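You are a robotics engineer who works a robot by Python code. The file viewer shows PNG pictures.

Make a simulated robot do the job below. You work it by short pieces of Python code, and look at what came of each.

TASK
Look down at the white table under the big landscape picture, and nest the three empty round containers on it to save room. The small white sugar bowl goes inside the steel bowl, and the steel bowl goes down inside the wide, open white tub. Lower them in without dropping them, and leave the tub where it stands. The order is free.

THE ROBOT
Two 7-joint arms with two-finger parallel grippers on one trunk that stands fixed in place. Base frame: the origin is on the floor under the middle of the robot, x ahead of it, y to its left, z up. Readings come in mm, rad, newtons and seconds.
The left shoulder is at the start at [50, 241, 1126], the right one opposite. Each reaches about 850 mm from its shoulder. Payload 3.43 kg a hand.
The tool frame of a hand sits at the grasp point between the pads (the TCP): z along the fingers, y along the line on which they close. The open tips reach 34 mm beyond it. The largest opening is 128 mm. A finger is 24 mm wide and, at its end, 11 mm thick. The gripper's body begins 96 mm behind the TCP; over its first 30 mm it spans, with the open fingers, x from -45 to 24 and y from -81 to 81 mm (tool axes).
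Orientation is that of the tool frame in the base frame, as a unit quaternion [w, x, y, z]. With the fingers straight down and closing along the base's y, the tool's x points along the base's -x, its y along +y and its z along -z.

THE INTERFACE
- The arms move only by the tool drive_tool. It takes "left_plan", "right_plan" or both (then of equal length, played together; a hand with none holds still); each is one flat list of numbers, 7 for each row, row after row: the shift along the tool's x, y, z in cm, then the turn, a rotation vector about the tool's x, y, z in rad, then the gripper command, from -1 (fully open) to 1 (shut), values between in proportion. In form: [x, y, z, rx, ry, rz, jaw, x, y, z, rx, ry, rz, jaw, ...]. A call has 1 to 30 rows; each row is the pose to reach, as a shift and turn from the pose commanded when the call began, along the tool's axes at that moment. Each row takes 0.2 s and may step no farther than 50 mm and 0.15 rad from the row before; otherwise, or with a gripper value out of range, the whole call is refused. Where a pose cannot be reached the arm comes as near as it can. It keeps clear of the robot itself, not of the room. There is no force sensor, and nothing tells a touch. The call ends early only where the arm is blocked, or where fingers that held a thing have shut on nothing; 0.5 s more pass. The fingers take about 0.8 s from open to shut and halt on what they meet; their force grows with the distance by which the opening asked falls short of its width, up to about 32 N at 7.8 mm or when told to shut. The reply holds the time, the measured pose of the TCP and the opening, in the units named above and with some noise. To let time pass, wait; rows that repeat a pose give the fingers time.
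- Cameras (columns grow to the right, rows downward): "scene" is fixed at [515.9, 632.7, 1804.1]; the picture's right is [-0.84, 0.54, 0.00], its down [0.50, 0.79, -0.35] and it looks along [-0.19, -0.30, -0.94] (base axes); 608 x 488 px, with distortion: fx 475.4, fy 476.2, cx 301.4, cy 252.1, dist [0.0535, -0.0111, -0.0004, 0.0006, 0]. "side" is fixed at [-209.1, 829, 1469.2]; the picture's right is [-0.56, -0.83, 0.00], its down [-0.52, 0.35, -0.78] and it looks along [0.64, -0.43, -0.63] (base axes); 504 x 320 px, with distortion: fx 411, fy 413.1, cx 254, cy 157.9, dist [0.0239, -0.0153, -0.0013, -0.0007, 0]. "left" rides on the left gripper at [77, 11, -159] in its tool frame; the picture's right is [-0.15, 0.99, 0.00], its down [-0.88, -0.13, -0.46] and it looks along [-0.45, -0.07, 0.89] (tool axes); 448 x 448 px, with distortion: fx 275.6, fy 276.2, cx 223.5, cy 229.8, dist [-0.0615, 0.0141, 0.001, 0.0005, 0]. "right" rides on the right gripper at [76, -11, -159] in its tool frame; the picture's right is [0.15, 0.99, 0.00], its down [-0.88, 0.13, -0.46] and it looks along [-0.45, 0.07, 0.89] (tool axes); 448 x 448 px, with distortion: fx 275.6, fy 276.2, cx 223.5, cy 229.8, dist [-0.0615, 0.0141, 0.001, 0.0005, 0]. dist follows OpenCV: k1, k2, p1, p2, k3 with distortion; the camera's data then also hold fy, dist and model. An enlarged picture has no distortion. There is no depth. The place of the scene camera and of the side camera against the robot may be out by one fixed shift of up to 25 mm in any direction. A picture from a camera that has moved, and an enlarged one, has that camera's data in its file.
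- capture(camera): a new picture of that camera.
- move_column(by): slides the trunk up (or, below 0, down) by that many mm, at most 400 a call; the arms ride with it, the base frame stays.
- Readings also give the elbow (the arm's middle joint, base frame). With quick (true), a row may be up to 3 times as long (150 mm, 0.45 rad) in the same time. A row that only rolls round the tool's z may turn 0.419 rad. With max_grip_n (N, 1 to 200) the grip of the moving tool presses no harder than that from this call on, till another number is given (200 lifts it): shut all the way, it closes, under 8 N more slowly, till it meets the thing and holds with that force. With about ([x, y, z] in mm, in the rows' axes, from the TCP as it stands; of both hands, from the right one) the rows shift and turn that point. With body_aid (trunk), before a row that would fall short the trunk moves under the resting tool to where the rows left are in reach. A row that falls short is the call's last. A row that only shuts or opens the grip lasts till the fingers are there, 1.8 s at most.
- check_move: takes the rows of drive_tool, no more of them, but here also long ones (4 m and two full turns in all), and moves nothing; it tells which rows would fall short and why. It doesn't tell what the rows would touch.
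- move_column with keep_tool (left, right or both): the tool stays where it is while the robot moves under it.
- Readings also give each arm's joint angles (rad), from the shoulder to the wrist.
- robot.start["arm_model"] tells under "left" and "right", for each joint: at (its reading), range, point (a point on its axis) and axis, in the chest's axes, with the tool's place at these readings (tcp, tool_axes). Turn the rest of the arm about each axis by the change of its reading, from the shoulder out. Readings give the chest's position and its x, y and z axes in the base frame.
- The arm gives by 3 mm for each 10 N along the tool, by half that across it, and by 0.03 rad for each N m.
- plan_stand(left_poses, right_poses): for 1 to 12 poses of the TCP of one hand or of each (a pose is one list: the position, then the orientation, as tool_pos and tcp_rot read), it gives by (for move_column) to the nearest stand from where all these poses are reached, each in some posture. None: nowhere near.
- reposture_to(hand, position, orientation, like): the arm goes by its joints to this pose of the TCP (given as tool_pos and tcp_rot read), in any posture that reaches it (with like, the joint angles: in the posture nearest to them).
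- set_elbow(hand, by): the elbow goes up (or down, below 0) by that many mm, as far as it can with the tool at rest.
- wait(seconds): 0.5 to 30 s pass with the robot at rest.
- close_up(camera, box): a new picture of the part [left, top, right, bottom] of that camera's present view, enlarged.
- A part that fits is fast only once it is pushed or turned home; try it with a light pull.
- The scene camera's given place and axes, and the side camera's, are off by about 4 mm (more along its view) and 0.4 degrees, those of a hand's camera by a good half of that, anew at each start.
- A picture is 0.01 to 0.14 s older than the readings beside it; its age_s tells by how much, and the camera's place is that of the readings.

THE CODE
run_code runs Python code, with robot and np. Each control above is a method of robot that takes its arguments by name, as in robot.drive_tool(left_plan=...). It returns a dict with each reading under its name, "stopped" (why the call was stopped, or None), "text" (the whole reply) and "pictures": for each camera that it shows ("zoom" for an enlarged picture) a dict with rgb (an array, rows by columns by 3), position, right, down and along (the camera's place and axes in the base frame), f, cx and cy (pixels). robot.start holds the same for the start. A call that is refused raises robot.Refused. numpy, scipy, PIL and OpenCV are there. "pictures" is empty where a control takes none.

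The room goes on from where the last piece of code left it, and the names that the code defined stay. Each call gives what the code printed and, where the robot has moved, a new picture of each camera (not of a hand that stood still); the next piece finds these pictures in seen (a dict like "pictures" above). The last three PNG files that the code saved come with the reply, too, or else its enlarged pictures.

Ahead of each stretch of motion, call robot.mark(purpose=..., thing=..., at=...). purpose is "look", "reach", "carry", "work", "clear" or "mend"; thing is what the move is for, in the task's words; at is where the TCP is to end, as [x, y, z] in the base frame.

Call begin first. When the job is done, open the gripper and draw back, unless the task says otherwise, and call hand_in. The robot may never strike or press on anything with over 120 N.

Request:
begin()

```text
The code runs in /workdir/runs/start0.
t: 0.0
left_tool_pos: [324.4, 347.9, 1187.9]
left_tcp_rot: [0.001, 0.0, 1.0, 0.0]
left_gripper_width: 128.3
left_joint angles: [-0.026, 2.232, 0.583, 1.768, -0.777, 1.857, -2.609]
left_elbow: [71.2, 481.8, 1323.0]
right_tool_pos: [371.7, 22.6, 1174.9]
right_tcp_rot: [0.001, 0.001, 1.0, 0.0]
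right_gripper_width: 128.1
right_joint angles: [2.114, 0.08, -1.314, 1.333, -1.079, 1.951, -1.721]
right_elbow: [317.4, -246.9, 1290.5]
trunk travel left (down, up): [-297.0, 104.0]
chest position: [-0.3, 0.3, 1126.3]
chest axes: [[1.0, 0.0, 0.0], [0.0, 1.0, 0.0], [0.0, 0.0, 1.0]]
at 0 s; pictures: scene, right, left, side
```

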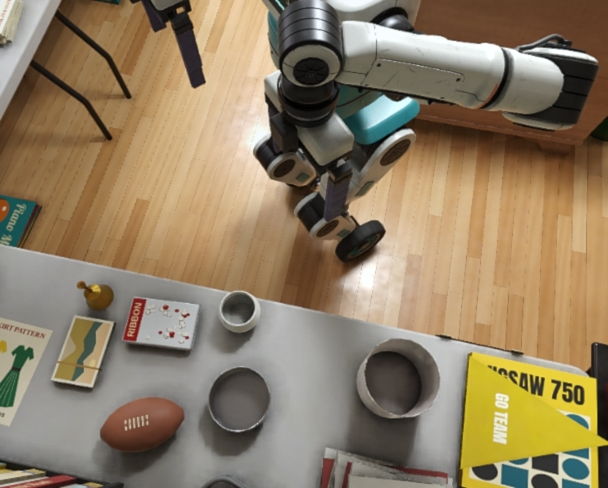

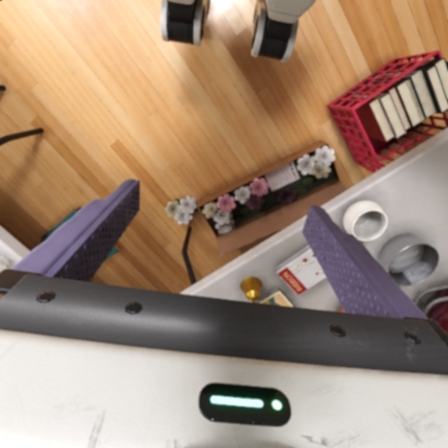

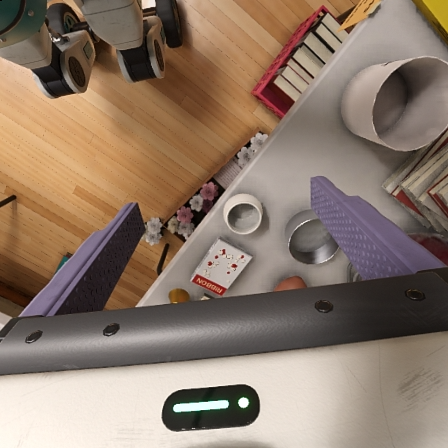

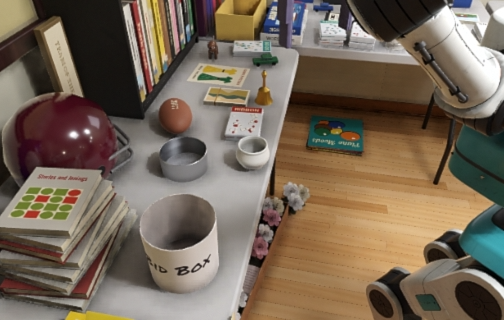

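```python
from PIL import Image
import cv2, json
print(robot.start.keys())
print(robot.start['arm_model'])
for k,p in robot.start['pictures'].items():
    print(k,{a:b for a,b in p.items() if a!='rgb'})
Z={}
def zoom(name,cam,box):
    r=robot.close_up(camera=cam,box=box)
    p=r['pictures']['zoom']; Z[name]=p
    Image.fromarray(p['rgb']).save(name+'.png')
    print(name,p['rgb'].shape,{a:b for a,b in p.items() if a!='rgb'})
    return p
zoom('sc1','scene',[165,280,325,440])
zoom('sc2','scene',[335,315,465,445])
zoom('sd1','side',[145,110,285,200])
```

```text
dict_keys(['stopped', 'text', 't', 'left_tool_pos', 'left_tcp_rot', 'left_gripper_width', 'left_joint angles', 'left_elbow', 'right_tool_pos', 'right_tcp_rot', 'right_gripper_width', 'right_joint angles', 'right_elbow', 'trunk travel left (down, up)', 'chest position', 'chest axes', 'pictures', 'arm_model'])
{'left': {'at': [-0.02548, 2.23297, 0.58259, 1.76872, -0.7772, 1.8579, -2.60857], 'range': [[-1.15192, 2.96706], [-0.40143, 2.56563], [-2.56563, 2.56563], [0.03491, 2.51327], [-2.86234, 2.86234], [-2.00713, 2.00713], [-3.00197, 3.00197]], 'point': [[50.0, 176.8, 0.0], [50.0, 241.2, 0.0], [51.5, 314.5, 57.2], [71.8, 478.9, 198.8], [154.7, 446.3, 239.7], [323.3, 347.0, 297.6], [323.3, 347.0, 242.6]], 'axis': [[0.0, -1.0, 0.0], [0.9997, 0.0, -0.0255], [-0.0157, -0.7886, -0.6147], [0.5332, 0.5134, -0.6723], [-0.8262, 0.4867, -0.2836], [0.5075, 0.8616, 0.0002], [-0.0005, 0.0001, 1.0]], 'slides': [False, False, False, False, False, False, False], 'tcp': [323.4, 347.0, 61.6], 'tool_axes': [[-1.0, -0.0007, -0.0005], [-0.0007, 1.0, -0.0001], [0.0005, -0.0001, -1.0]]}, 'right': {'at': [2.11307, 0.08116, -1.31423, 1.33378, -1.07774, 1.95093, -1.72055], 'range': [[-1.15192, 2.96706], [-0.40143, 2.56563], [-2.56563, 2.56563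], [0.03491, 2.51327], [-2.86234, 2.86234], [-2.00713, 2.00713], [-3.00197, 3.00197]], 'point': [[50.0, -176.7, 0.0], [50.0, -241.1, 0.0], [129.4, -248.7, 47.8], [313.4, -247.0, 164.6], [343.6, -165.0, 209.0], [371.8, 22.3, 284.8], [371.8, 22.3, 229.8]], 'axis': [[0.0, -1.0, 0.0], [0.516, 0.0, -0.8566], [0.8537, -0.0811, 0.5143], [-0.5168, -0.253, 0.8179], [0.1384, 0.9181, 0.3714], [-0.9888, 0.149, 0.0], [0.0001, 0.0004, -1.0]], 'slides': [False, False, False, False, False, False, False], 'tcp': [371.8, 22.4, 48.8], 'tool_axes': [[-1.0, -0.0001, -0.0001], [-0.0001, 1.0, 0.0004], [0.0001, 0.0004, -1.0]]}}
scene {'position': array([ 515.9,  632.7, 1804.1]), 'right': array([-0.8419,  0.5397,  0.    ]), 'down': array([ 0.5049,  0.7876, -0.3531]), 'along': array([-0.1906, -0.2973, -0.9356]), 'f': 475.4, 'cx': 301.4, 'cy': 252.1, 'fy': 476.2, 'dist': array([ 0.0535, -0.0111, -0.0004,  0.0006,  0.    ]), 'model': 'radial', 'age_s': 0.067}
right {'position': array([ 295.1,   10.4, 1334.1]), 'right': array([-0.1463,  0.9892,  0.001 ]), 'down': array([0.8805, 0.1297, 0.4559]), 'along': array([ 0.4509,  0.0676, -0.8901]), 'f': 275.6, 'cx': 223.5, 'cy': 229.8, 'fy': 276.2, 'dist': array([-0.0615,  0.0141,  0.001 ,  0.0005,  0.    ]), 'model': 'radial', 'age_s': 0.054}
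left {'position': array([ 247.2,  358.3, 1346.6]), 'right': array([ 1.464e-01,  9.892e-01, -2.000e-04]), 'down': array([ 0.88  , -0.1302,  0.4567]), 'along': array([ 0.4518, -0.0671, -0.8896]), 'f': 275.6, 'cx': 223.5, 'cy': 229.8, 'fy': 276.2, 'dist': array([-0.0615,  0.0141,  0.001 ,  0.0005,  0.    ]), 'model': 'radial', 'age_s': 0.042}
side {'position': array([-209.1,  829. , 1469.2]), 'right': array([-0.5572, -0.8304,  0.    ]), 'down': array([-0.5242,  0.3518, -0.7755]), 'along': array([ 0.644 , -0.4321, -0.6313]), 'f': 411.0, 'cx': 254.0, 'cy': 157.9, 'fy': 413.1, 'dist': array([ 0.0239, -0.0153, -0.0013, -0.0007,  0.    ]), 'model': 'radial', 'age_s': 0.094}
sc1 (486, 608, 3) {'position': array([ 515.9,  632.7, 1804.1]), 'right': array([-0.8419,  0.5397,  0.    ]), 'down': array([ 0.5049,  0.7876, -0.3531]), 'along': array([-0.1906, -0.2973, -0.9356]), 'f': 1460.4, 'cx': 476.3, 'cy': -85.5, 'age_s': 0.067}
sc2 (486, 608, 3) {'position': array([ 515.9,  632.7, 1804.1]), 'right': array([-0.8419,  0.5397,  0.    ]), 'down': array([ 0.5049,  0.7876, -0.3531]), 'along': array([-0.1906, -0.2973, -0.9356]), 'f': 1797.2, 'cx': -66.0, 'cy': -235.9, 'age_s': 0.067}
sd1 (319, 504, 3) {'position': array([-209.1,  829. , 1469.2]), 'right': array([-0.5572, -0.8304,  0.    ]), 'down': array([-0.5242,  0.3518, -0.7755]), 'along': array([ 0.644 , -0.4321, -0.6313]), 'f': 1465.6, 'cx': 390.5, 'cy': 169.6, 'age_s': 0.094}
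at 0 s; pictures: sc1.png, sc2.png, sd1.png
```

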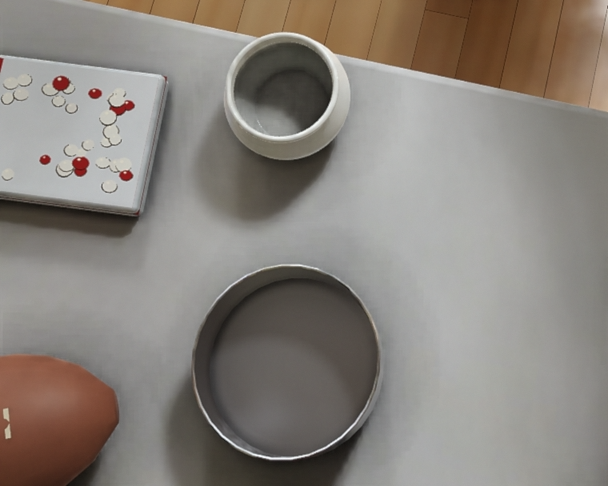

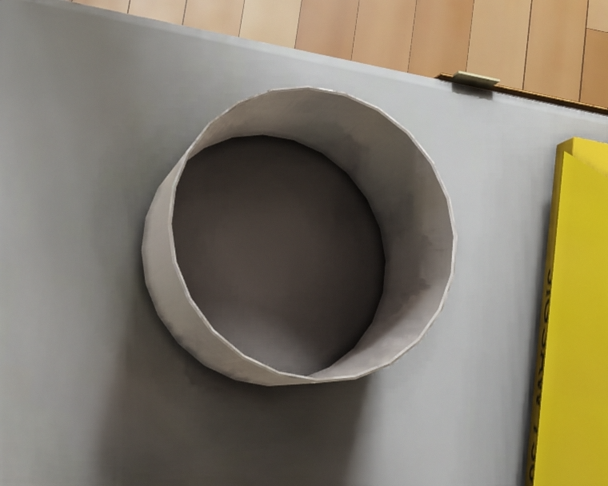

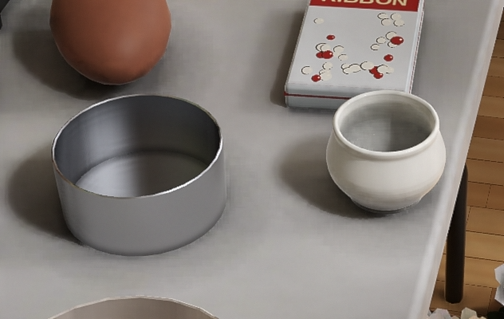

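```python
zoom('sd2','side',[95,185,270,300])
zoom('l1','left',[210,170,350,290])
zoom('l2','left',[328,40,448,160])
```

```text
sd2 (319, 504, 3) {'position': array([-209.1,  829. , 1469.2]), 'right': array([-0.5572, -0.8304,  0.    ]), 'down': array([-0.5242,  0.3518, -0.7755]), 'along': array([ 0.644 , -0.4321, -0.6313]), 'f': 1147.8, 'cx': 450.8, 'cy': -75.4, 'age_s': 0.094}
l1 (448, 448, 3) {'position': array([ 247.2,  358.3, 1346.6]), 'right': array([ 1.464e-01,  9.892e-01, -2.000e-04]), 'down': array([ 0.88  , -0.1302,  0.4567]), 'along': array([ 0.4518, -0.0671, -0.8896]), 'f': 869.1, 'cx': 42.7, 'cy': 223.5, 'age_s': 0.042}
l2 (448, 448, 3) {'position': array([ 247.2,  358.3, 1346.6]), 'right': array([ 1.464e-01,  9.892e-01, -2.000e-04]), 'down': array([ 0.88  , -0.1302,  0.4567]), 'along': array([ 0.4518, -0.0671, -0.8896]), 'f': 936.2, 'cx': -359.4, 'cy': 685.3, 'age_s': 0.042}
at 0 s; pictures: sd2.png, l1.png, l2.png
```

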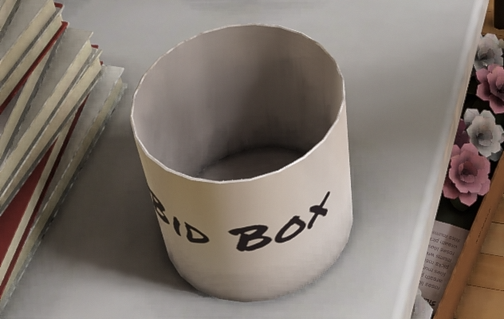

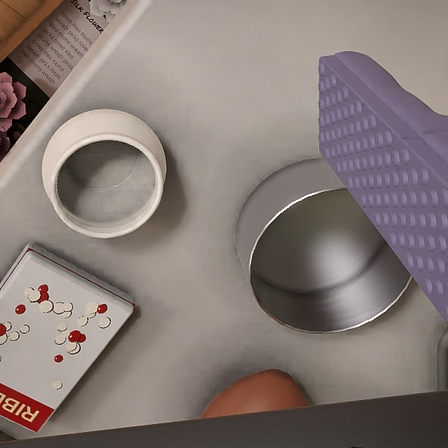

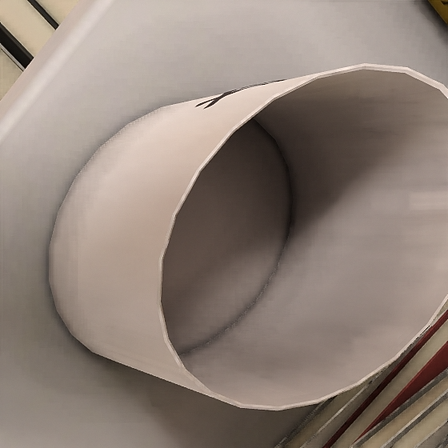

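```python
zoom('r1','right',[330,185,448,303])
zoom('sd3','side',[0,0,320,210])
zoom('sc3','scene',[150,260,480,488])
```

```text
r1 (448, 448, 3) {'position': array([ 295.1,   10.4, 1334.1]), 'right': array([-0.1463,  0.9892,  0.001 ]), 'down': array([0.8805, 0.1297, 0.4559]), 'along': array([ 0.4509,  0.0676, -0.8901]), 'f': 980.4, 'cx': -382.3, 'cy': 172.1, 'age_s': 0.054}
sd3 (319, 504, 3) {'position': array([-209.1,  829. , 1469.2]), 'right': array([-0.5572, -0.8304,  0.    ]), 'down': array([-0.5242,  0.3518, -0.7755]), 'along': array([ 0.644 , -0.4321, -0.6313]), 'f': 629.8, 'cx': 394.4, 'cy': 239.5, 'age_s': 0.094}
sc3 (486, 608, 3) {'position': array([ 515.9,  632.7, 1804.1]), 'right': array([-0.8419,  0.5397,  0.    ]), 'down': array([ 0.5049,  0.7876, -0.3531]), 'along': array([-0.1906, -0.2973, -0.9356]), 'f': 881.4, 'cx': 279.3, 'cy': 25.6, 'age_s': 0.067}
at 0 s; pictures: r1.png, sd3.png, sc3.png
```

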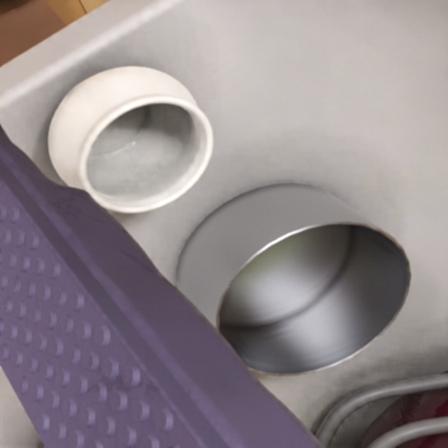

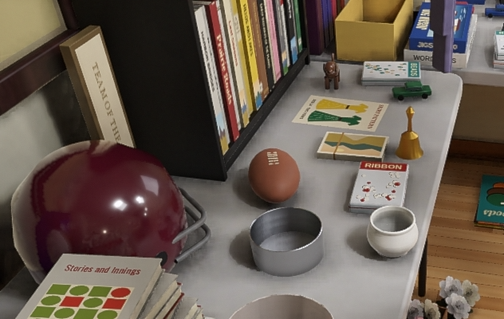

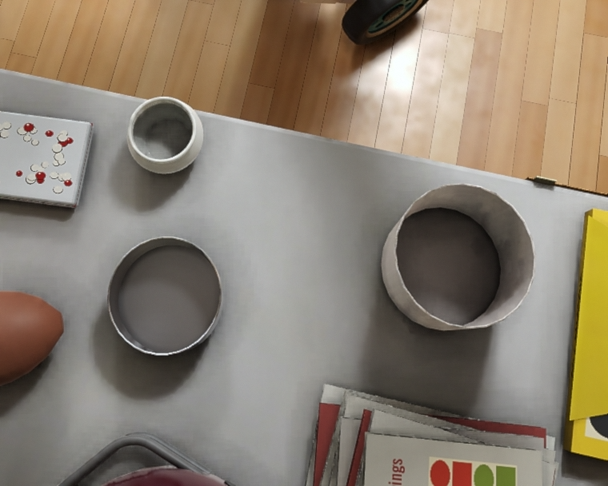

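```python
from scipy.optimize import least_squares
from scipy.spatial.transform import Rotation as Rot
from scipy import ndimage as ndi
def proj(p,X,sh=np.zeros(3)):
    X=np.atleast_2d(X)-(p['position']+sh)
    x=X@p['right']/(X@p['along']); y=X@p['down']/(X@p['along'])
    if 'dist' in p:
        k1,k2,p1,p2,k3=p['dist']; r2=x*x+y*y; g=1+k1*r2+k2*r2**2+k3*r2**3
        x,y=x*g+2*p1*x*y+p2*(r2+2*x*x), y*g+p1*(r2+2*y*y)+2*p2*x*y
    return np.c_[p['cx']+p['f']*x,p['cy']+p.get('fy',p['f'])*y]
def ray(p,uv):
    uv=np.atleast_2d(np.array(uv,float))
    if 'dist' in p:
        K=np.array([[p['f'],0,p['cx']],[0,p['fy'],p['cy']],[0,0,1]])
        xy=cv2.undistortPoints(uv[:,None,:],K,np.array(p['dist']))[:,0]
    else: xy=(uv-[p['cx'],p['cy']])/p['f']
    return xy[:,:1]*p['right']+xy[:,1:]*p['down']+p['along']
def onz(p,uv,z,sh=np.zeros(3)):
    d=ray(p,uv); o=p['position']+sh
    return o+d*((z-o[2])/d[:,2:3])
pts={
'sugar':{'sc1':[(225,92),(282,32),(339,85),(282,142)],'sd1':[(333,121),(386,90),(439,124),(386,158)],'l1':[(51,188),(107,134),(164,186),(107,238)],'r1':[(79,170),(150,97),(213,145),(135,212)]},
'steel':{'sc1':[(192,365),(290,264),(382,360),(285,461),(222,294),(352,292),(221,431)],'sd1':[(52,152),(140,94),(222,138),(130,198),(83,189),(198,177)],'l1':[(249,275),(275,215),(325,190),(320,333),(380,316),(410,280),(275,320)],'r1':[(217,320),(260,254),(340,223),(410,270),(360,351),(280,375)]},
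'tub':{'sc2':[(171,230),(305,87),(457,238),(315,383),(186,157),(415,143),(415,345),(220,340),(235,105)],'sd2':[(132,115),(250,24),(345,85),(225,183),(175,45),(305,158),(155,162)],'l2':[(159,290),(175,213),(250,118),(365,64),(275,409),(203,387),(385,365)]}}
def fit(pts,common=True):
    names=list(pts)
    def res(v):
        r=[]
        s1=v[-6:-3]; s2=v[-3:]
        for i,n in enumerate(names):
            x,y,z,R=v[4*i:4*i+4]
            for im,uv in pts[n].items():
                sh=s1 if im[:2]=='sc' else s2 if im[:2]=='sd' else np.zeros(3)
                P=onz(Z[im],uv,z,sh)
                r+=list(np.hypot(P[:,0]-x,P[:,1]-y)-R)
        r+=list((s1-s2)/6)+list((s1+s2)/2/20)
        return r
    v0=[]
    for n in names:
        im=list(pts[n])[0]; P=onz(Z[im],pts[n][im],800).mean(0); v0+=[P[0],P[1],800,50]
    s=least_squares(res,v0+[0]*6)
    for i,n in enumerate(names): print(n,s.x[4*i:4*i+4].round(1))
    print(s.x[-6:].round(1), np.std(s.fun)); print(s.fun.round(1))
    return s.x
v=fit(pts)
```

```text
sugar [504.6 364.7 802.7  39.4]
steel [593.6 522.2 794.6  61. ]
tub [311.4 662.7 873.8  71.1]
[  7.8  11.4 -11.4   3.8   8.2 -16.4] 1.302402620550914
[ 0.2  0.5 -0.  -1.2 -0.4  1.4 -0.8  1.6 -0.9  2.2  0.  -2.2  0.9 -2.5
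 -0.7  1.9  0.5  0.6  1.9  1.1  0.2 -0.8 -1.7  0.7 -0.  -0.3  0.6 -0.2
  0.2  0.5  2.8  2.5 -2.3 -0.9 -1.6 -1.3  1.8 -3.  -3.7 -2.1  1.5  3.3
 -0.3  0.2  0.2  1.   0.2 -1.5 -0.1  0.7  0.3 -0.8  0.2  0.7  0.2  1.2
  0.4 -0.  -0.4  0.3 -0.9  1.  -0.4 -0.9 -1.3  0.7  0.5  0.8  0.3  0.5
 -0.7]
at 0 s; pictures: none, as the robot has not moved
```

```python
SH={'sc':v[-6:-3],'sd':v[-3:]}
def shf(im): return SH.get(im[:2],np.zeros(3))
def circ(x,y,z,R,n=90):
    a=np.linspace(0,2*np.pi,n); return np.c_[x+R*np.cos(a),y+R*np.sin(a),np.full(n,z)]
bot={'tub':(v[8:12],{'sc2':[(142,250),(160,315),(200,360),(265,385),(152,195)],'sd2':[(240,301),(195,288),(300,289),(338,258)],'l2':[(50,270),(65,200),(100,150),(135,118),(62,320),(85,347)]}),
'steel':(v[4:8],{'sd1':[(140,256),(90,248),(200,238),(222,210)],'r1':[(177,275),(200,222),(240,193),(290,183),(325,191)],'l1':[(236,235),(255,189),(290,164)]})}
for n,(c,d) in bot.items():
    def res(w):
        r=[]
        for im,uv in d.items():
            P=onz(Z[im],uv,w[0],shf(im)); r+=list(np.hypot(P[:,0]-c[0],P[:,1]-c[1])-w[1])
        return r
    s=least_squares(res,[740,c[3]]); print(n,s.x,s.fun.round(1))
def overlay(im,circles,s=2,p=None,sh=None):
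    p=p or Z[im]; sh=shf(im) if sh is None else sh
    I=cv2.resize(p['rgb'],None,fx=s,fy=s,interpolation=cv2.INTER_CUBIC)
    for c in circles:
        for u in proj(p,circ(*c),sh):
            cv2.circle(I,(int(round((u[0]+.5)*s-.5)),int(round((u[1]+.5)*s-.5))),1,(0,255,0),-1)
    return I
C=[v[0:4],v[4:8],v[8:12]]
def sheet(Is,name,cols=2):
    h=max(i.shape[0] for i in Is); w=max(i.shape[1] for i in Is); rows=(len(Is)+cols-1)//cols
    S=np.zeros((rows*h,cols*w,3),np.uint8)
    for k,i in enumerate(Is): S[k//cols*h:k//cols*h+i.shape[0],k%cols*w:k%cols*w+i.shape[1]]=i
    Image.fromarray(S).save(name)
sheet([overlay(i,C,1.5) for i in ['sc1','sd1','l1','r1']],'o1.png')
sheet([overlay(i,C,1.5) for i in ['sc2','sd2','l2']],'o2.png')
```

```text
tub [742.11173399  70.54317451] [ 0.4 -0.6 -1.1 -1.1  1.7 -0.3  0.1  0.2  0.2 -0.2  0.1 -0.3  1.3 -0.
 -0.4]
steel [736.84428976  58.72456315] [-0.5  1.8 -0.  -0.8  1.7 -0.7 -1.7 -3.1 -2.3  0.9  1.8  3. ]
at 0 s; pictures: o1.png, o2.png
```

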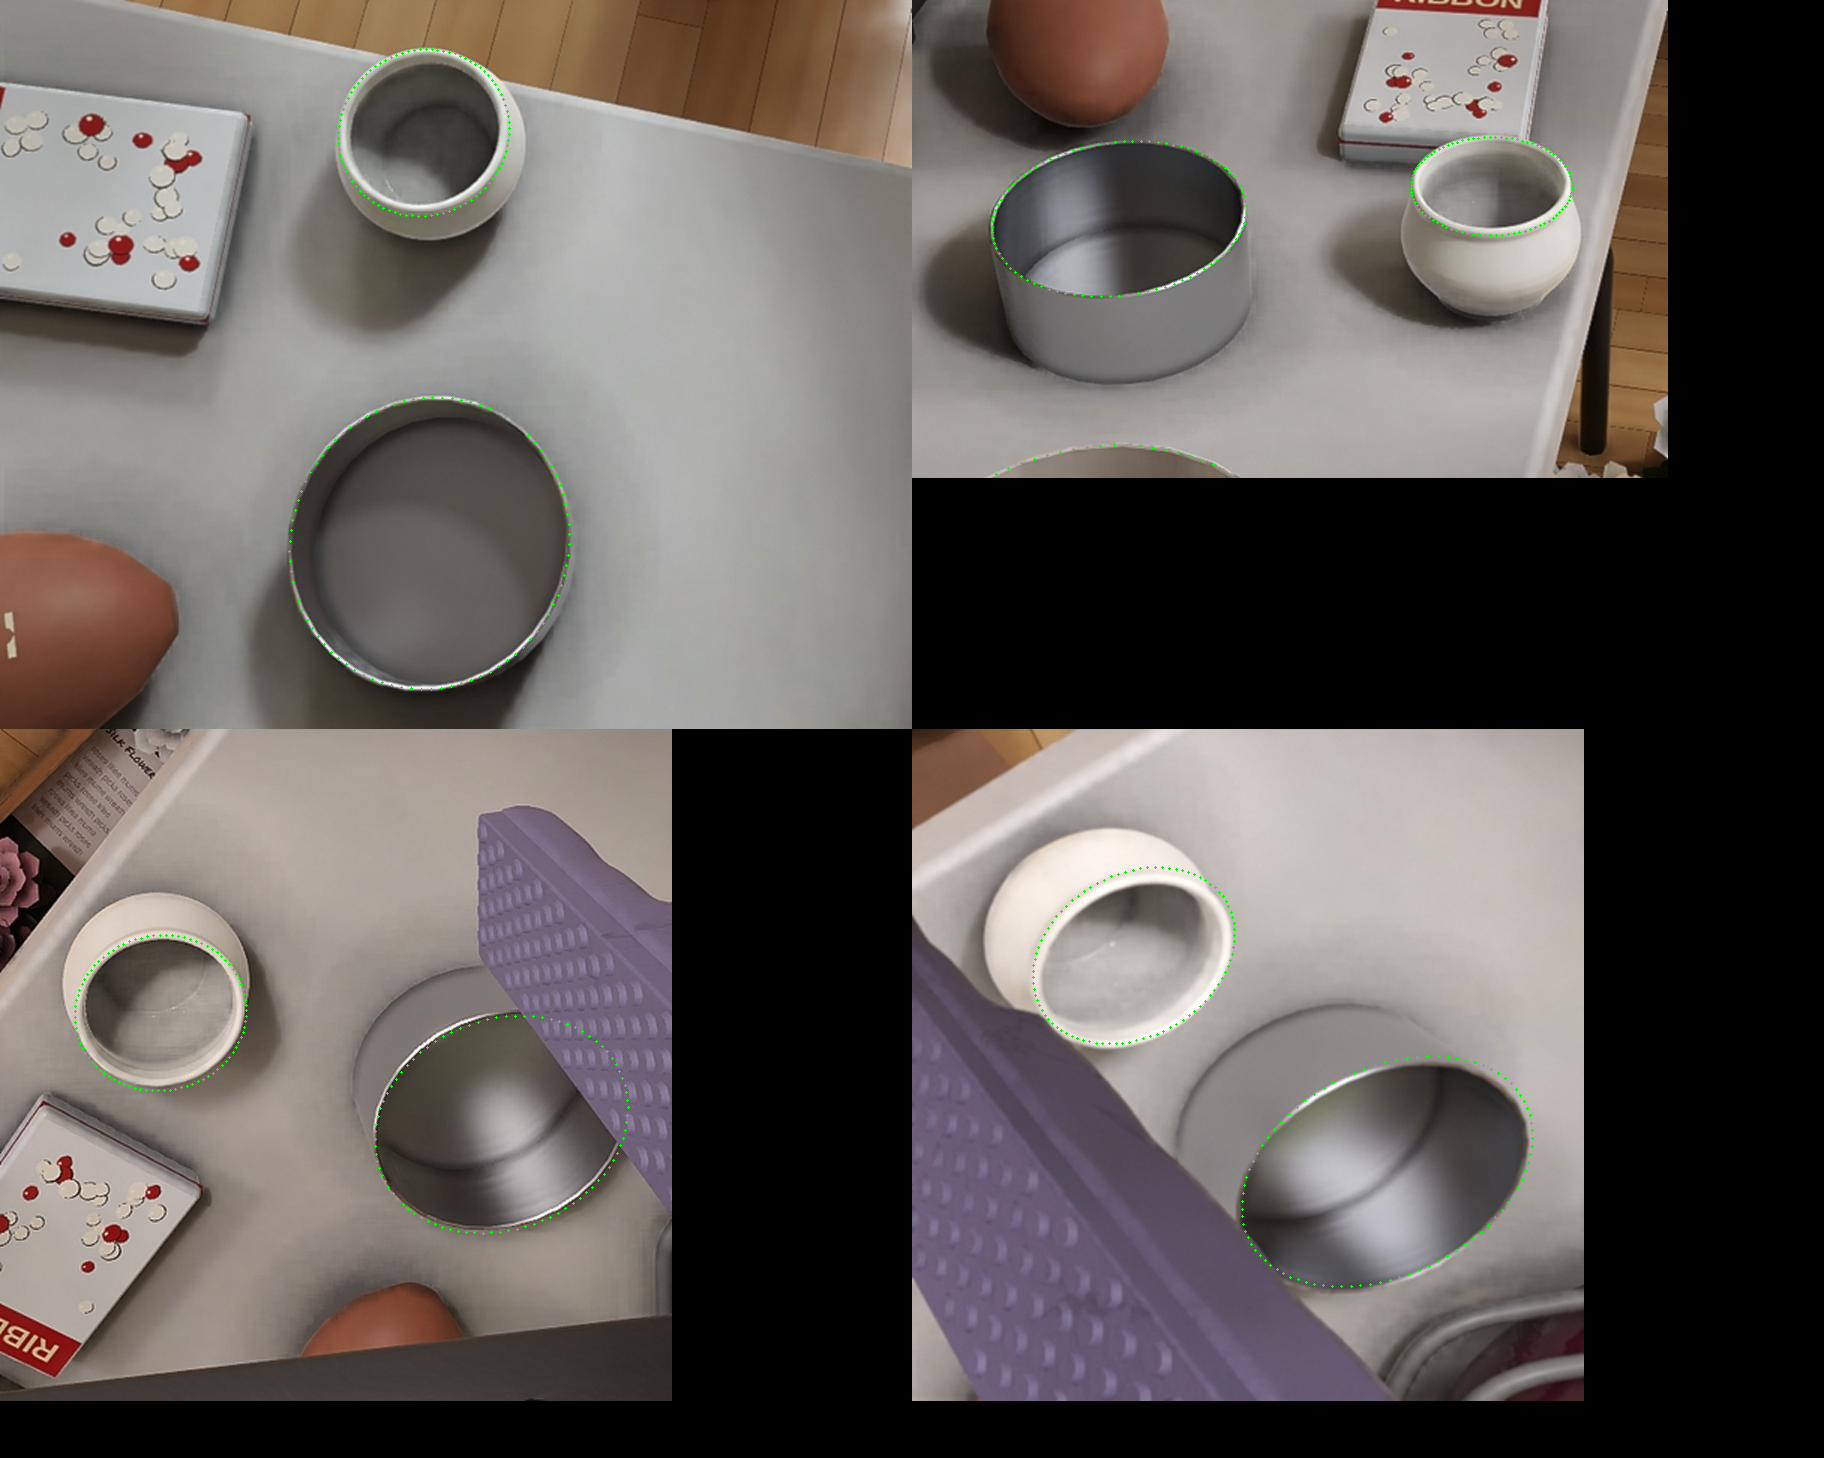

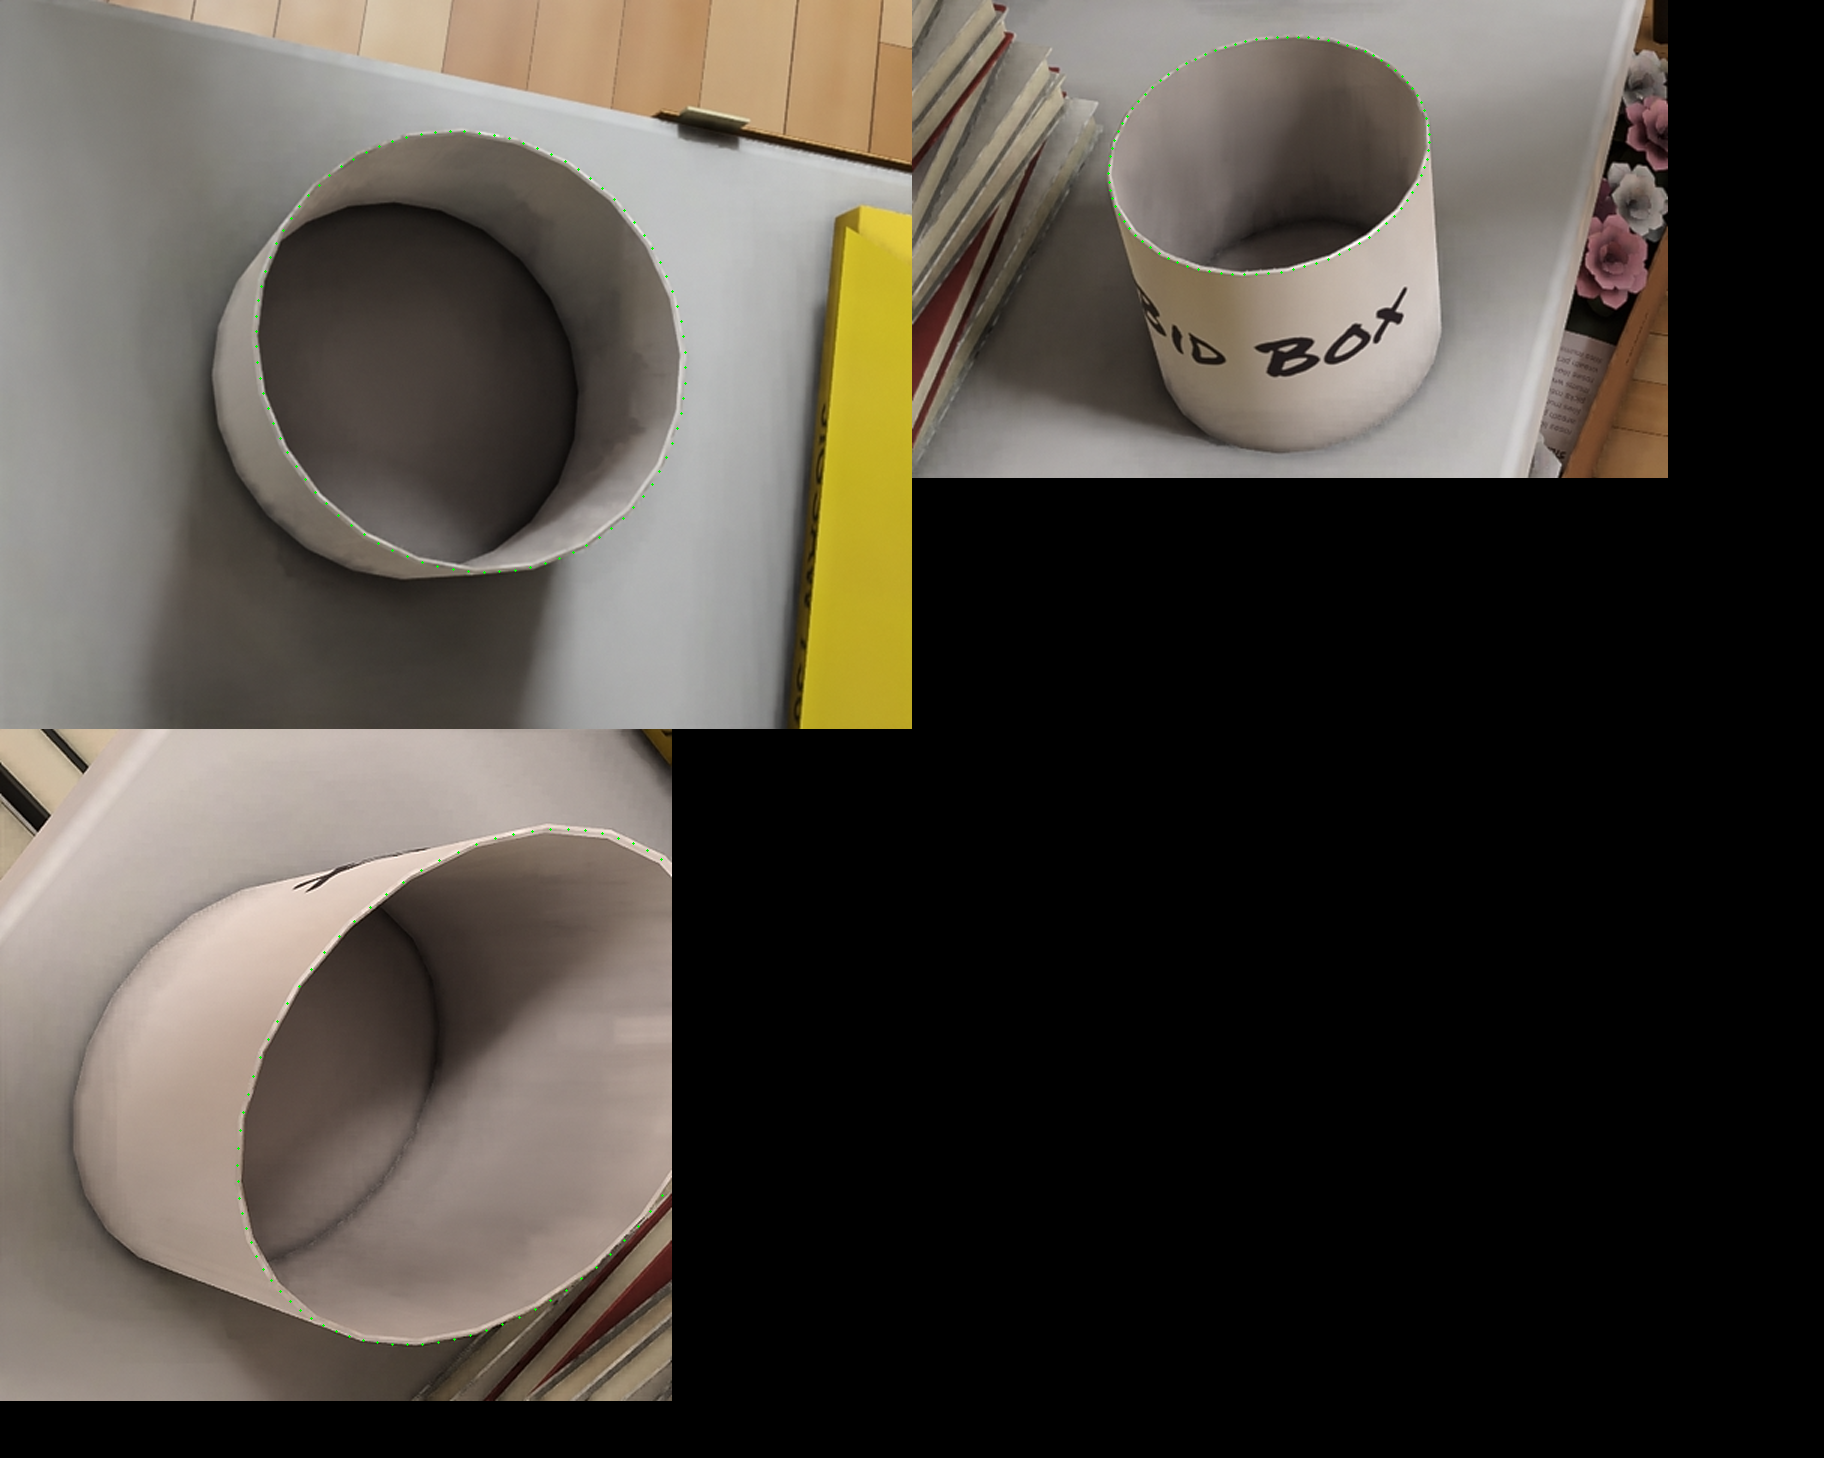

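```python
zoom('f1','scene',[255,85,395,235])
zoom('f2','scene',[120,0,240,100])
zoom('f3','left',[0,170,180,350])
zoom('f4','left',[290,150,448,308])
zoom('f5','right',[0,160,160,320])
zoom('f6','right',[290,190,448,348])
sheet([Z[i]['rgb'] for i in ['f1','f2']],'o1.png')
sheet([Z[i]['rgb'] for i in ['f3','f4','f5','f6']],'o2.png')
zoom('f7','side',[330,0,504,130])
```

```text
f1 (486, 608, 3) {'position': array([ 515.9,  632.7, 1804.1]), 'right': array([-0.8419,  0.5397,  0.    ]), 'down': array([ 0.5049,  0.7876, -0.3531]), 'along': array([-0.1906, -0.2973, -0.9356]), 'f': 1555.2, 'cx': 227.0, 'cy': 541.9, 'age_s': 0.067}
f2 (486, 608, 3) {'position': array([ 515.9,  632.7, 1804.1]), 'right': array([-0.8419,  0.5397,  0.    ]), 'down': array([ 0.5049,  0.7876, -0.3531]), 'along': array([-0.1906, -0.2973, -0.9356]), 'f': 2359.4, 'cx': 899.3, 'cy': 1230.7, 'age_s': 0.067}
f3 (448, 448, 3) {'position': array([ 247.2,  358.3, 1346.6]), 'right': array([ 1.464e-01,  9.892e-01, -2.000e-04]), 'down': array([ 0.88  , -0.1302,  0.4567]), 'along': array([ 0.4518, -0.0671, -0.8896]), 'f': 648.1, 'cx': 550.5, 'cy': 149.9, 'age_s': 0.042}
f4 (448, 448, 3) {'position': array([ 247.2,  358.3, 1346.6]), 'right': array([ 1.464e-01,  9.892e-01, -2.000e-04]), 'down': array([ 0.88  , -0.1302,  0.4567]), 'along': array([ 0.4518, -0.0671, -0.8896]), 'f': 738.8, 'cx': -178.9, 'cy': 226.9, 'age_s': 0.042}
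f5 (448, 448, 3) {'position': array([ 295.1,   10.4, 1334.1]), 'right': array([-0.1463,  0.9892,  0.001 ]), 'down': array([0.8805, 0.1297, 0.4559]), 'along': array([ 0.4509,  0.0676, -0.8901]), 'f': 728.1, 'cx': 616.2, 'cy': 196.4, 'age_s': 0.054}
f6 (448, 448, 3) {'position': array([ 295.1,   10.4, 1334.1]), 'right': array([-0.1463,  0.9892,  0.001 ]), 'down': array([0.8805, 0.1297, 0.4559]), 'along': array([ 0.4509,  0.0676, -0.8901]), 'f': 736.5, 'cx': -178.6, 'cy': 115.0, 'age_s': 0.054}
f7 (319, 504, 3) {'position': array([-209.1,  829. , 1469.2]), 'right': array([-0.5572, -0.8304,  0.    ]), 'down': array([-0.5242,  0.3518, -0.7755]), 'along': array([ 0.644 , -0.4321, -0.6313]), 'f': 1016.5, 'cx': -132.9, 'cy': 386.6, 'age_s': 0.094}
at 0 s; pictures: o1.png, o2.png, f7.png
```

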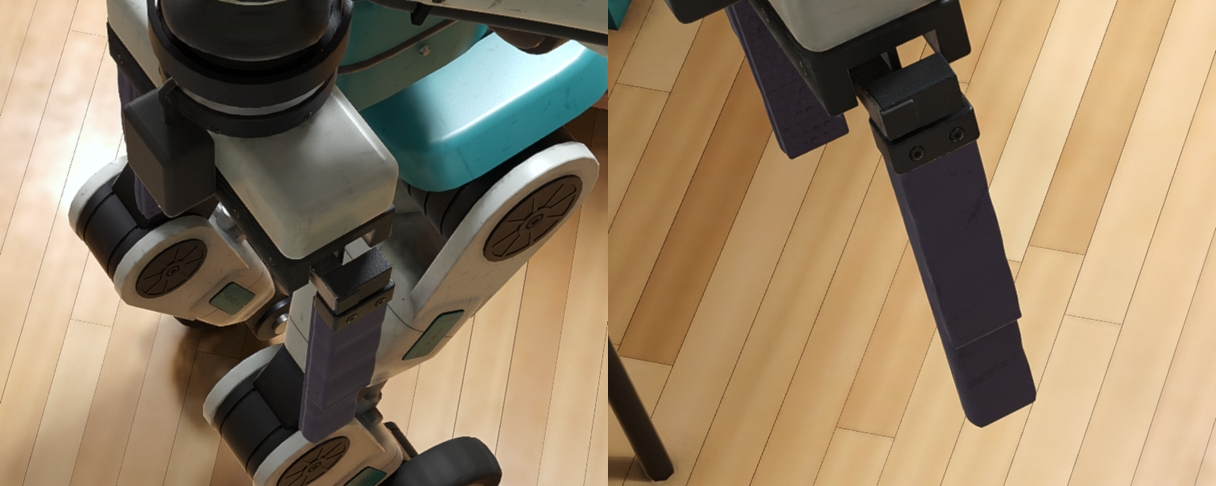

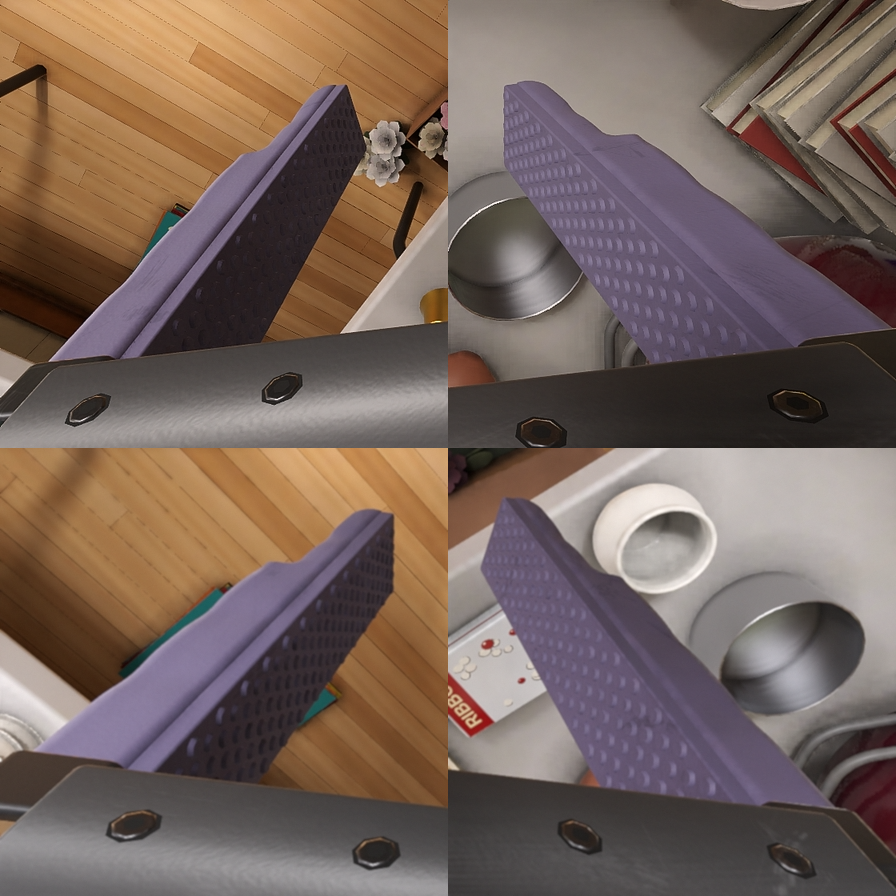

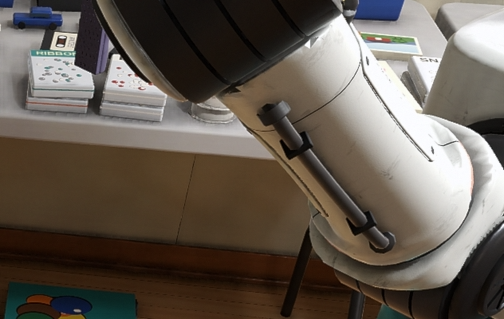

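```python
def Rq(q): return Rot.from_quat([q[1],q[2],q[3],q[0]])
st=robot.start
def toolplane(im,uv,hand,axis,val,s=st):
    p=Z[im]; R=Rq(s[hand+'_tcp_rot']).as_matrix(); t=np.array(s[hand+'_tool_pos'])
    o=R.T@(p['position']+shf(im)-t); d=ray(p,uv)@R
    return o+d*((val-o[axis])/d[:,axis:axis+1])
print('inner face',toolplane('f4',[(56,86),(57,168),(200,362),(305,350)],'left',1,64).round(1))
print('outer edge',toolplane('f4',[(75,81),(95,84),(120,103),(155,134),(188,135),(230,162),(262,192),(300,215),(335,250),(380,285),(425,330)],'left',0,12).round(1))
print('inner face',toolplane('f3',[(345,85),(365,148),(265,342),(138,355)],'left',1,-64).round(1))
print('outer edge',toolplane('f3',[(322,86),(300,108),(268,148),(243,154),(210,182),(160,240),(110,298),(55,358)],'left',0,12).round(1))
print('outer edge r',toolplane('f5',[(365,61),(335,80),(298,112),(270,115),(230,142),(160,192),(90,255),(38,303)],'right',0,12).round(1))
SH['f2']=SH['sc'];SH['f1']=SH['sc']
print('scene r',toolplane('f2',[(372,426),(428,400),(345,347),(412,319),(293,174),(370,137),(285,140),(362,100)],'right',1,78).round(1))
def tri(obs):
    A=np.zeros((3,3));b=np.zeros(3)
    for p,sh,uv in obs:
        d=ray(p,uv)[0]; d/=np.linalg.norm(d); M=np.eye(3)-np.outer(d,d); A+=M; b+=M@(p['position']+sh)
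    return np.linalg.solve(A,b)
P0=st['pictures']
print('book top corners',tri([(Z['sc3'],SH['sc'],(366,433)),(P0['side'],SH['sd'],(101,170))]))
print('table edge',onz(P0['scene'],[(0,248),(300,309),(580,368)],740,SH['sc']))
print('shelf base',onz(P0['side'],[(143,118),(197,40),(105,115)],740,SH['sd']))
print('football',tri([(P0['scene'],SH['sc'],(142,424)),(P0['side'],SH['sd'],(175,116))]))
print('helmet',onz(P0['side'],[(58,140)],860,SH['sd']))
print('guard',tri([(Z['sc3'],SH['sc'],(135,436)),(Z['sd3'],SH['sd'],(207,228))]))
```

```text
inner face [[ 12.2  64.   33.6]
 [-11.3  64.   32.9]
 [-11.4  64.  -54.9]
 [ 10.5  64.  -80.7]]
outer edge [[ 12.   69.8  36.1]
 [ 12.   73.5  31.3]
 [ 12.   74.1  14.7]
 [ 12.   73.8  -7.1]
 [ 12.   79.6 -10.1]
 [ 12.   80.7 -25.7]
 [ 12.   79.7 -39.5]
 [ 12.   80.8 -49.1]
 [ 12.   79.5 -60.7]
 [ 12.   79.5 -70.8]
 [ 12.   78.2 -81.3]]
inner face [[ 13.1 -64.   30.5]
 [ -9.4 -64.   30.8]
 [-12.  -64.  -55.1]
 [ 12.8 -64.  -83.6]]
outer edge [[ 12.  -73.5  35.9]
 [ 12.  -74.6  18.5]
 [ 12.  -73.8  -8.1]
 [ 12.  -79.9  -9.7]
 [ 12.  -82.  -23.8]
 [ 12.  -80.9 -48.1]
 [ 12.  -80.  -66.4]
 [ 12.  -80.  -81.1]]
outer edge r [[ 12.  -69.1  27.1]
 [ 12.  -71.2  10.2]
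 [ 12.  -71.5 -12. ]
 [ 12.  -75.9 -15.5]
 [ 12.  -77.2 -30.6]
 [ 12.  -78.4 -52.2]
 [ 12.  -77.5 -71.7]
 [ 12.  -76.8 -83.1]]
scene r [[-13.6  78.   27.6]
 [  7.6  78.   28.3]
 [-14.4  78.  -10.6]
 [  9.5  78.   -8.8]
 [-14.   78.  -82. ]
 [ 11.5  78.  -82.4]
 [-13.3  78.  -94.3]
 [ 12.   78.  -95.7]]
book top corners [491.62512632 741.44911376 906.84268594]
table edge [[895.69725306 -78.25811247 740.        ]
 [386.12412055 423.52544847 740.        ]
 [-47.76171095 851.44711762 740.        ]]
shelf base [[ 876.10594331  526.92757495  740.        ]
 [1304.50066745  112.87058611  740.        ]
 [ 957.63358549  619.13143259  740.        ]]
football [782.00681392 457.60585159 773.82426342]
helmet [[717.08644775 784.24061705 860.        ]]
guard [692.26010507 627.01399143 776.67227666]
at 0 s; pictures: none, as the robot has not moved
```

```python
R0=Rot.from_matrix(np.diag([-1.,1,-1]))
def ori(yaw,tilt=0):
    # tilt>0: fingers point away from the robot
    return Rot.from_euler('z',yaw,degrees=True)*Rot.from_euler('y',-tilt,degrees=True)*R0
def q(R):
    x=R.as_quat(); return [float(x[3]),float(x[0]),float(x[1]),float(x[2])]
print(ori(27,5).as_matrix().round(2))
for t in [0,2,3,4,5,6,8]:
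    try:
        r=robot.plan_stand(left_poses=[[594,522,795]+q(ori(27,t)),[594,522,870]+q(ori(27,t)),[311,663,960]+q(ori(35)),[311,663,800]+q(ori(35)),[505,365,805]+q(ori(27))])
        print(t,r['text'])
    except robot.Refused as e: print(t,e)
r=robot.capture(camera='left'); print(r['text'])
```

```text
[[-0.89 -0.45  0.08]
 [-0.45  0.89  0.04]
 [-0.09  0.   -1.  ]]
0 by: None
2 by: None
3 by: None
4 by: None
5 by: None
6 by: None
8 by: None
taken
at 0 s; pictures: scene, side
```

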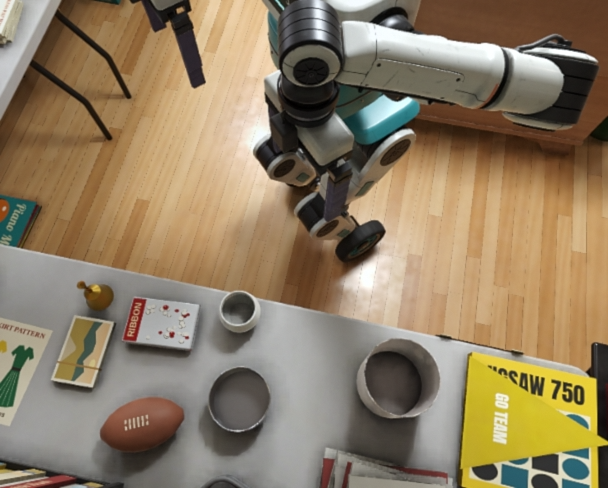

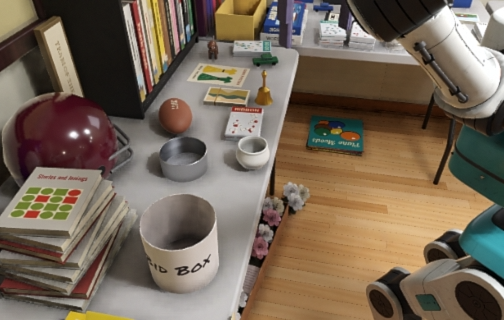

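```python
def ps(*poses):
    try: return robot.plan_stand(left_poses=[[float(a) for a in p]+q(R) for p,R in poses])['text']
    except robot.Refused as e: return str(e)
for t in [0,3,5,8,10,12,15,20,25]:
    print('steel',t,ps(([594,522,795],ori(27,t))),ps(([594,522,870],ori(27,t))))
for yw in [0,35,60]:
    print('tub',yw,ps(([311,663,960],ori(yw))),ps(([311,663,800],ori(yw))))
print('sugar',ps(([505,365,805],ori(27))))
for d in [0,10,20,30,40,50,60]:
    print(d,ps(([594-d*.888,522-d*.459,795],ori(27))))
```

```text
steel 0 by: None by: None
steel 3 by: None by: None
steel 5 by: None by: None
steel 8 by: -100.0 by: 0.0
steel 10 by: -100.0 by: 0.0
steel 12 by: -100.0 by: 0.0
steel 15 by: -100.0 by: 0.0
steel 20 by: -100.0 by: 0.0
steel 25 by: -100.0 by: 0.0
tub 0 by: 0.0 by: -100.0
tub 35 by: 0.0 by: -100.0
tub 60 by: 0.0 by: -100.0
sugar by: 0.0
0 by: None
10 by: None
20 by: None
30 by: None
40 by: -100.0
50 by: -100.0
60 by: -100.0
at 0 s; pictures: scene, side
```

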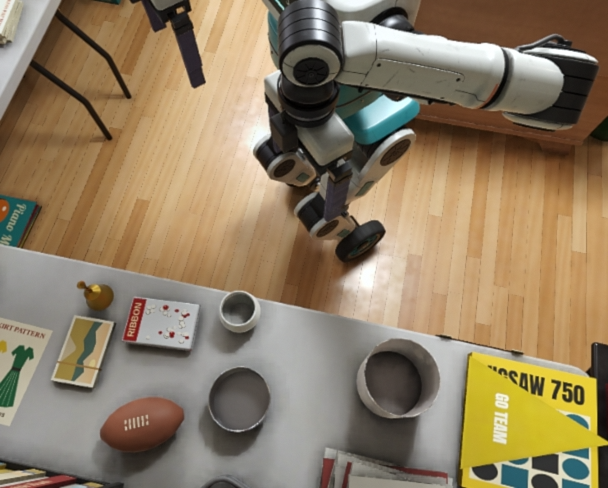

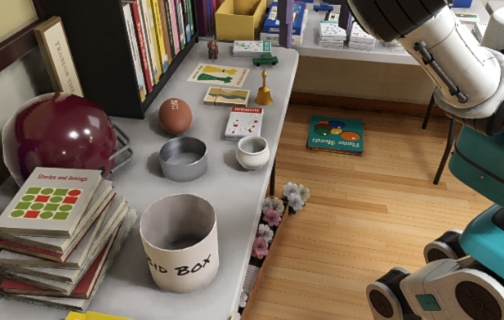

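```python
from scipy.spatial.transform import Slerp
cmd={'p':np.array([323.8,347.6,1187.9]),'R':Rq(st['left_tcp_rot']),'w':128.}
def jaw(w): return float(np.clip(1-w/64.,-1,1))
def rows(poses,c=None):
    c=c or cmd; out=[]
    for p,R,w in poses:
        out+=list(c['R'].inv().apply(np.array(p,float)-c['p'])/10)+list((c['R'].inv()*R).as_rotvec())+[jaw(w)]
    return [float(round(a,5)) for a in out]
def check(poses,dz=0):
    try: return robot.check_move(left_plan=rows([(np.array(p,float)+[0,0,dz],R,w) for p,R,w in poses]))['text']
    except robot.Refused as e: return 'REF '+str(e)
for t in [0,2,3,4,5,6,7,8]:
    print(t,check([([560,505,900],ori(27,t),80),([594,522,795],ori(27,t),80)],dz=90))
```

```text
0 left hand would fall short: row 2 (row 2: joint 1, 2, 7 at its end (1 is at the shoulder); short by 55.0 mm and 0.0 rad; another posture of the arm reaches the last pose; with body_aid the robot looks for a place from which the rows are in reach)
2 left hand would fall short: row 2 (row 2: joint 1, 2, 7 at its end (1 is at the shoulder); short by 37.0 mm and 0.0 rad; another posture of the arm reaches the last pose; with body_aid the robot looks for a place from which the rows are in reach)
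3 left hand would fall short: row 2 (row 2: joint 1, 2, 7 at its end (1 is at the shoulder); short by 29.0 mm and 0.0 rad; another posture of the arm reaches the last pose; with body_aid the robot looks for a place from which the rows are in reach)
4 left hand would fall short: row 2 (row 2: joint 1, 2, 7 at its end (1 is at the shoulder); short by 23.0 mm and 0.0 rad; another posture of the arm reaches the last pose; with body_aid the robot looks for a place from which the rows are in reach)
5 left hand would fall short: row 2 (row 2: joint 1, 2, 7 at its end (1 is at the shoulder); short by 13.0 mm and 0.0 rad; another posture of the arm reaches the last pose; with body_aid the robot looks for a place from which the rows are in reach)
6 left hand would fall short: row 2 (row 2: joint 1, 2, 7 at its end (1 is at the shoulder); short by 8.0 mm and 0.0 rad; another posture of the arm reaches the last pose; with body_aid the robot looks for a place from which the rows are in reach)
7 every row is in reach
8 every row is in reach
at 0 s; pictures: scene, side
```

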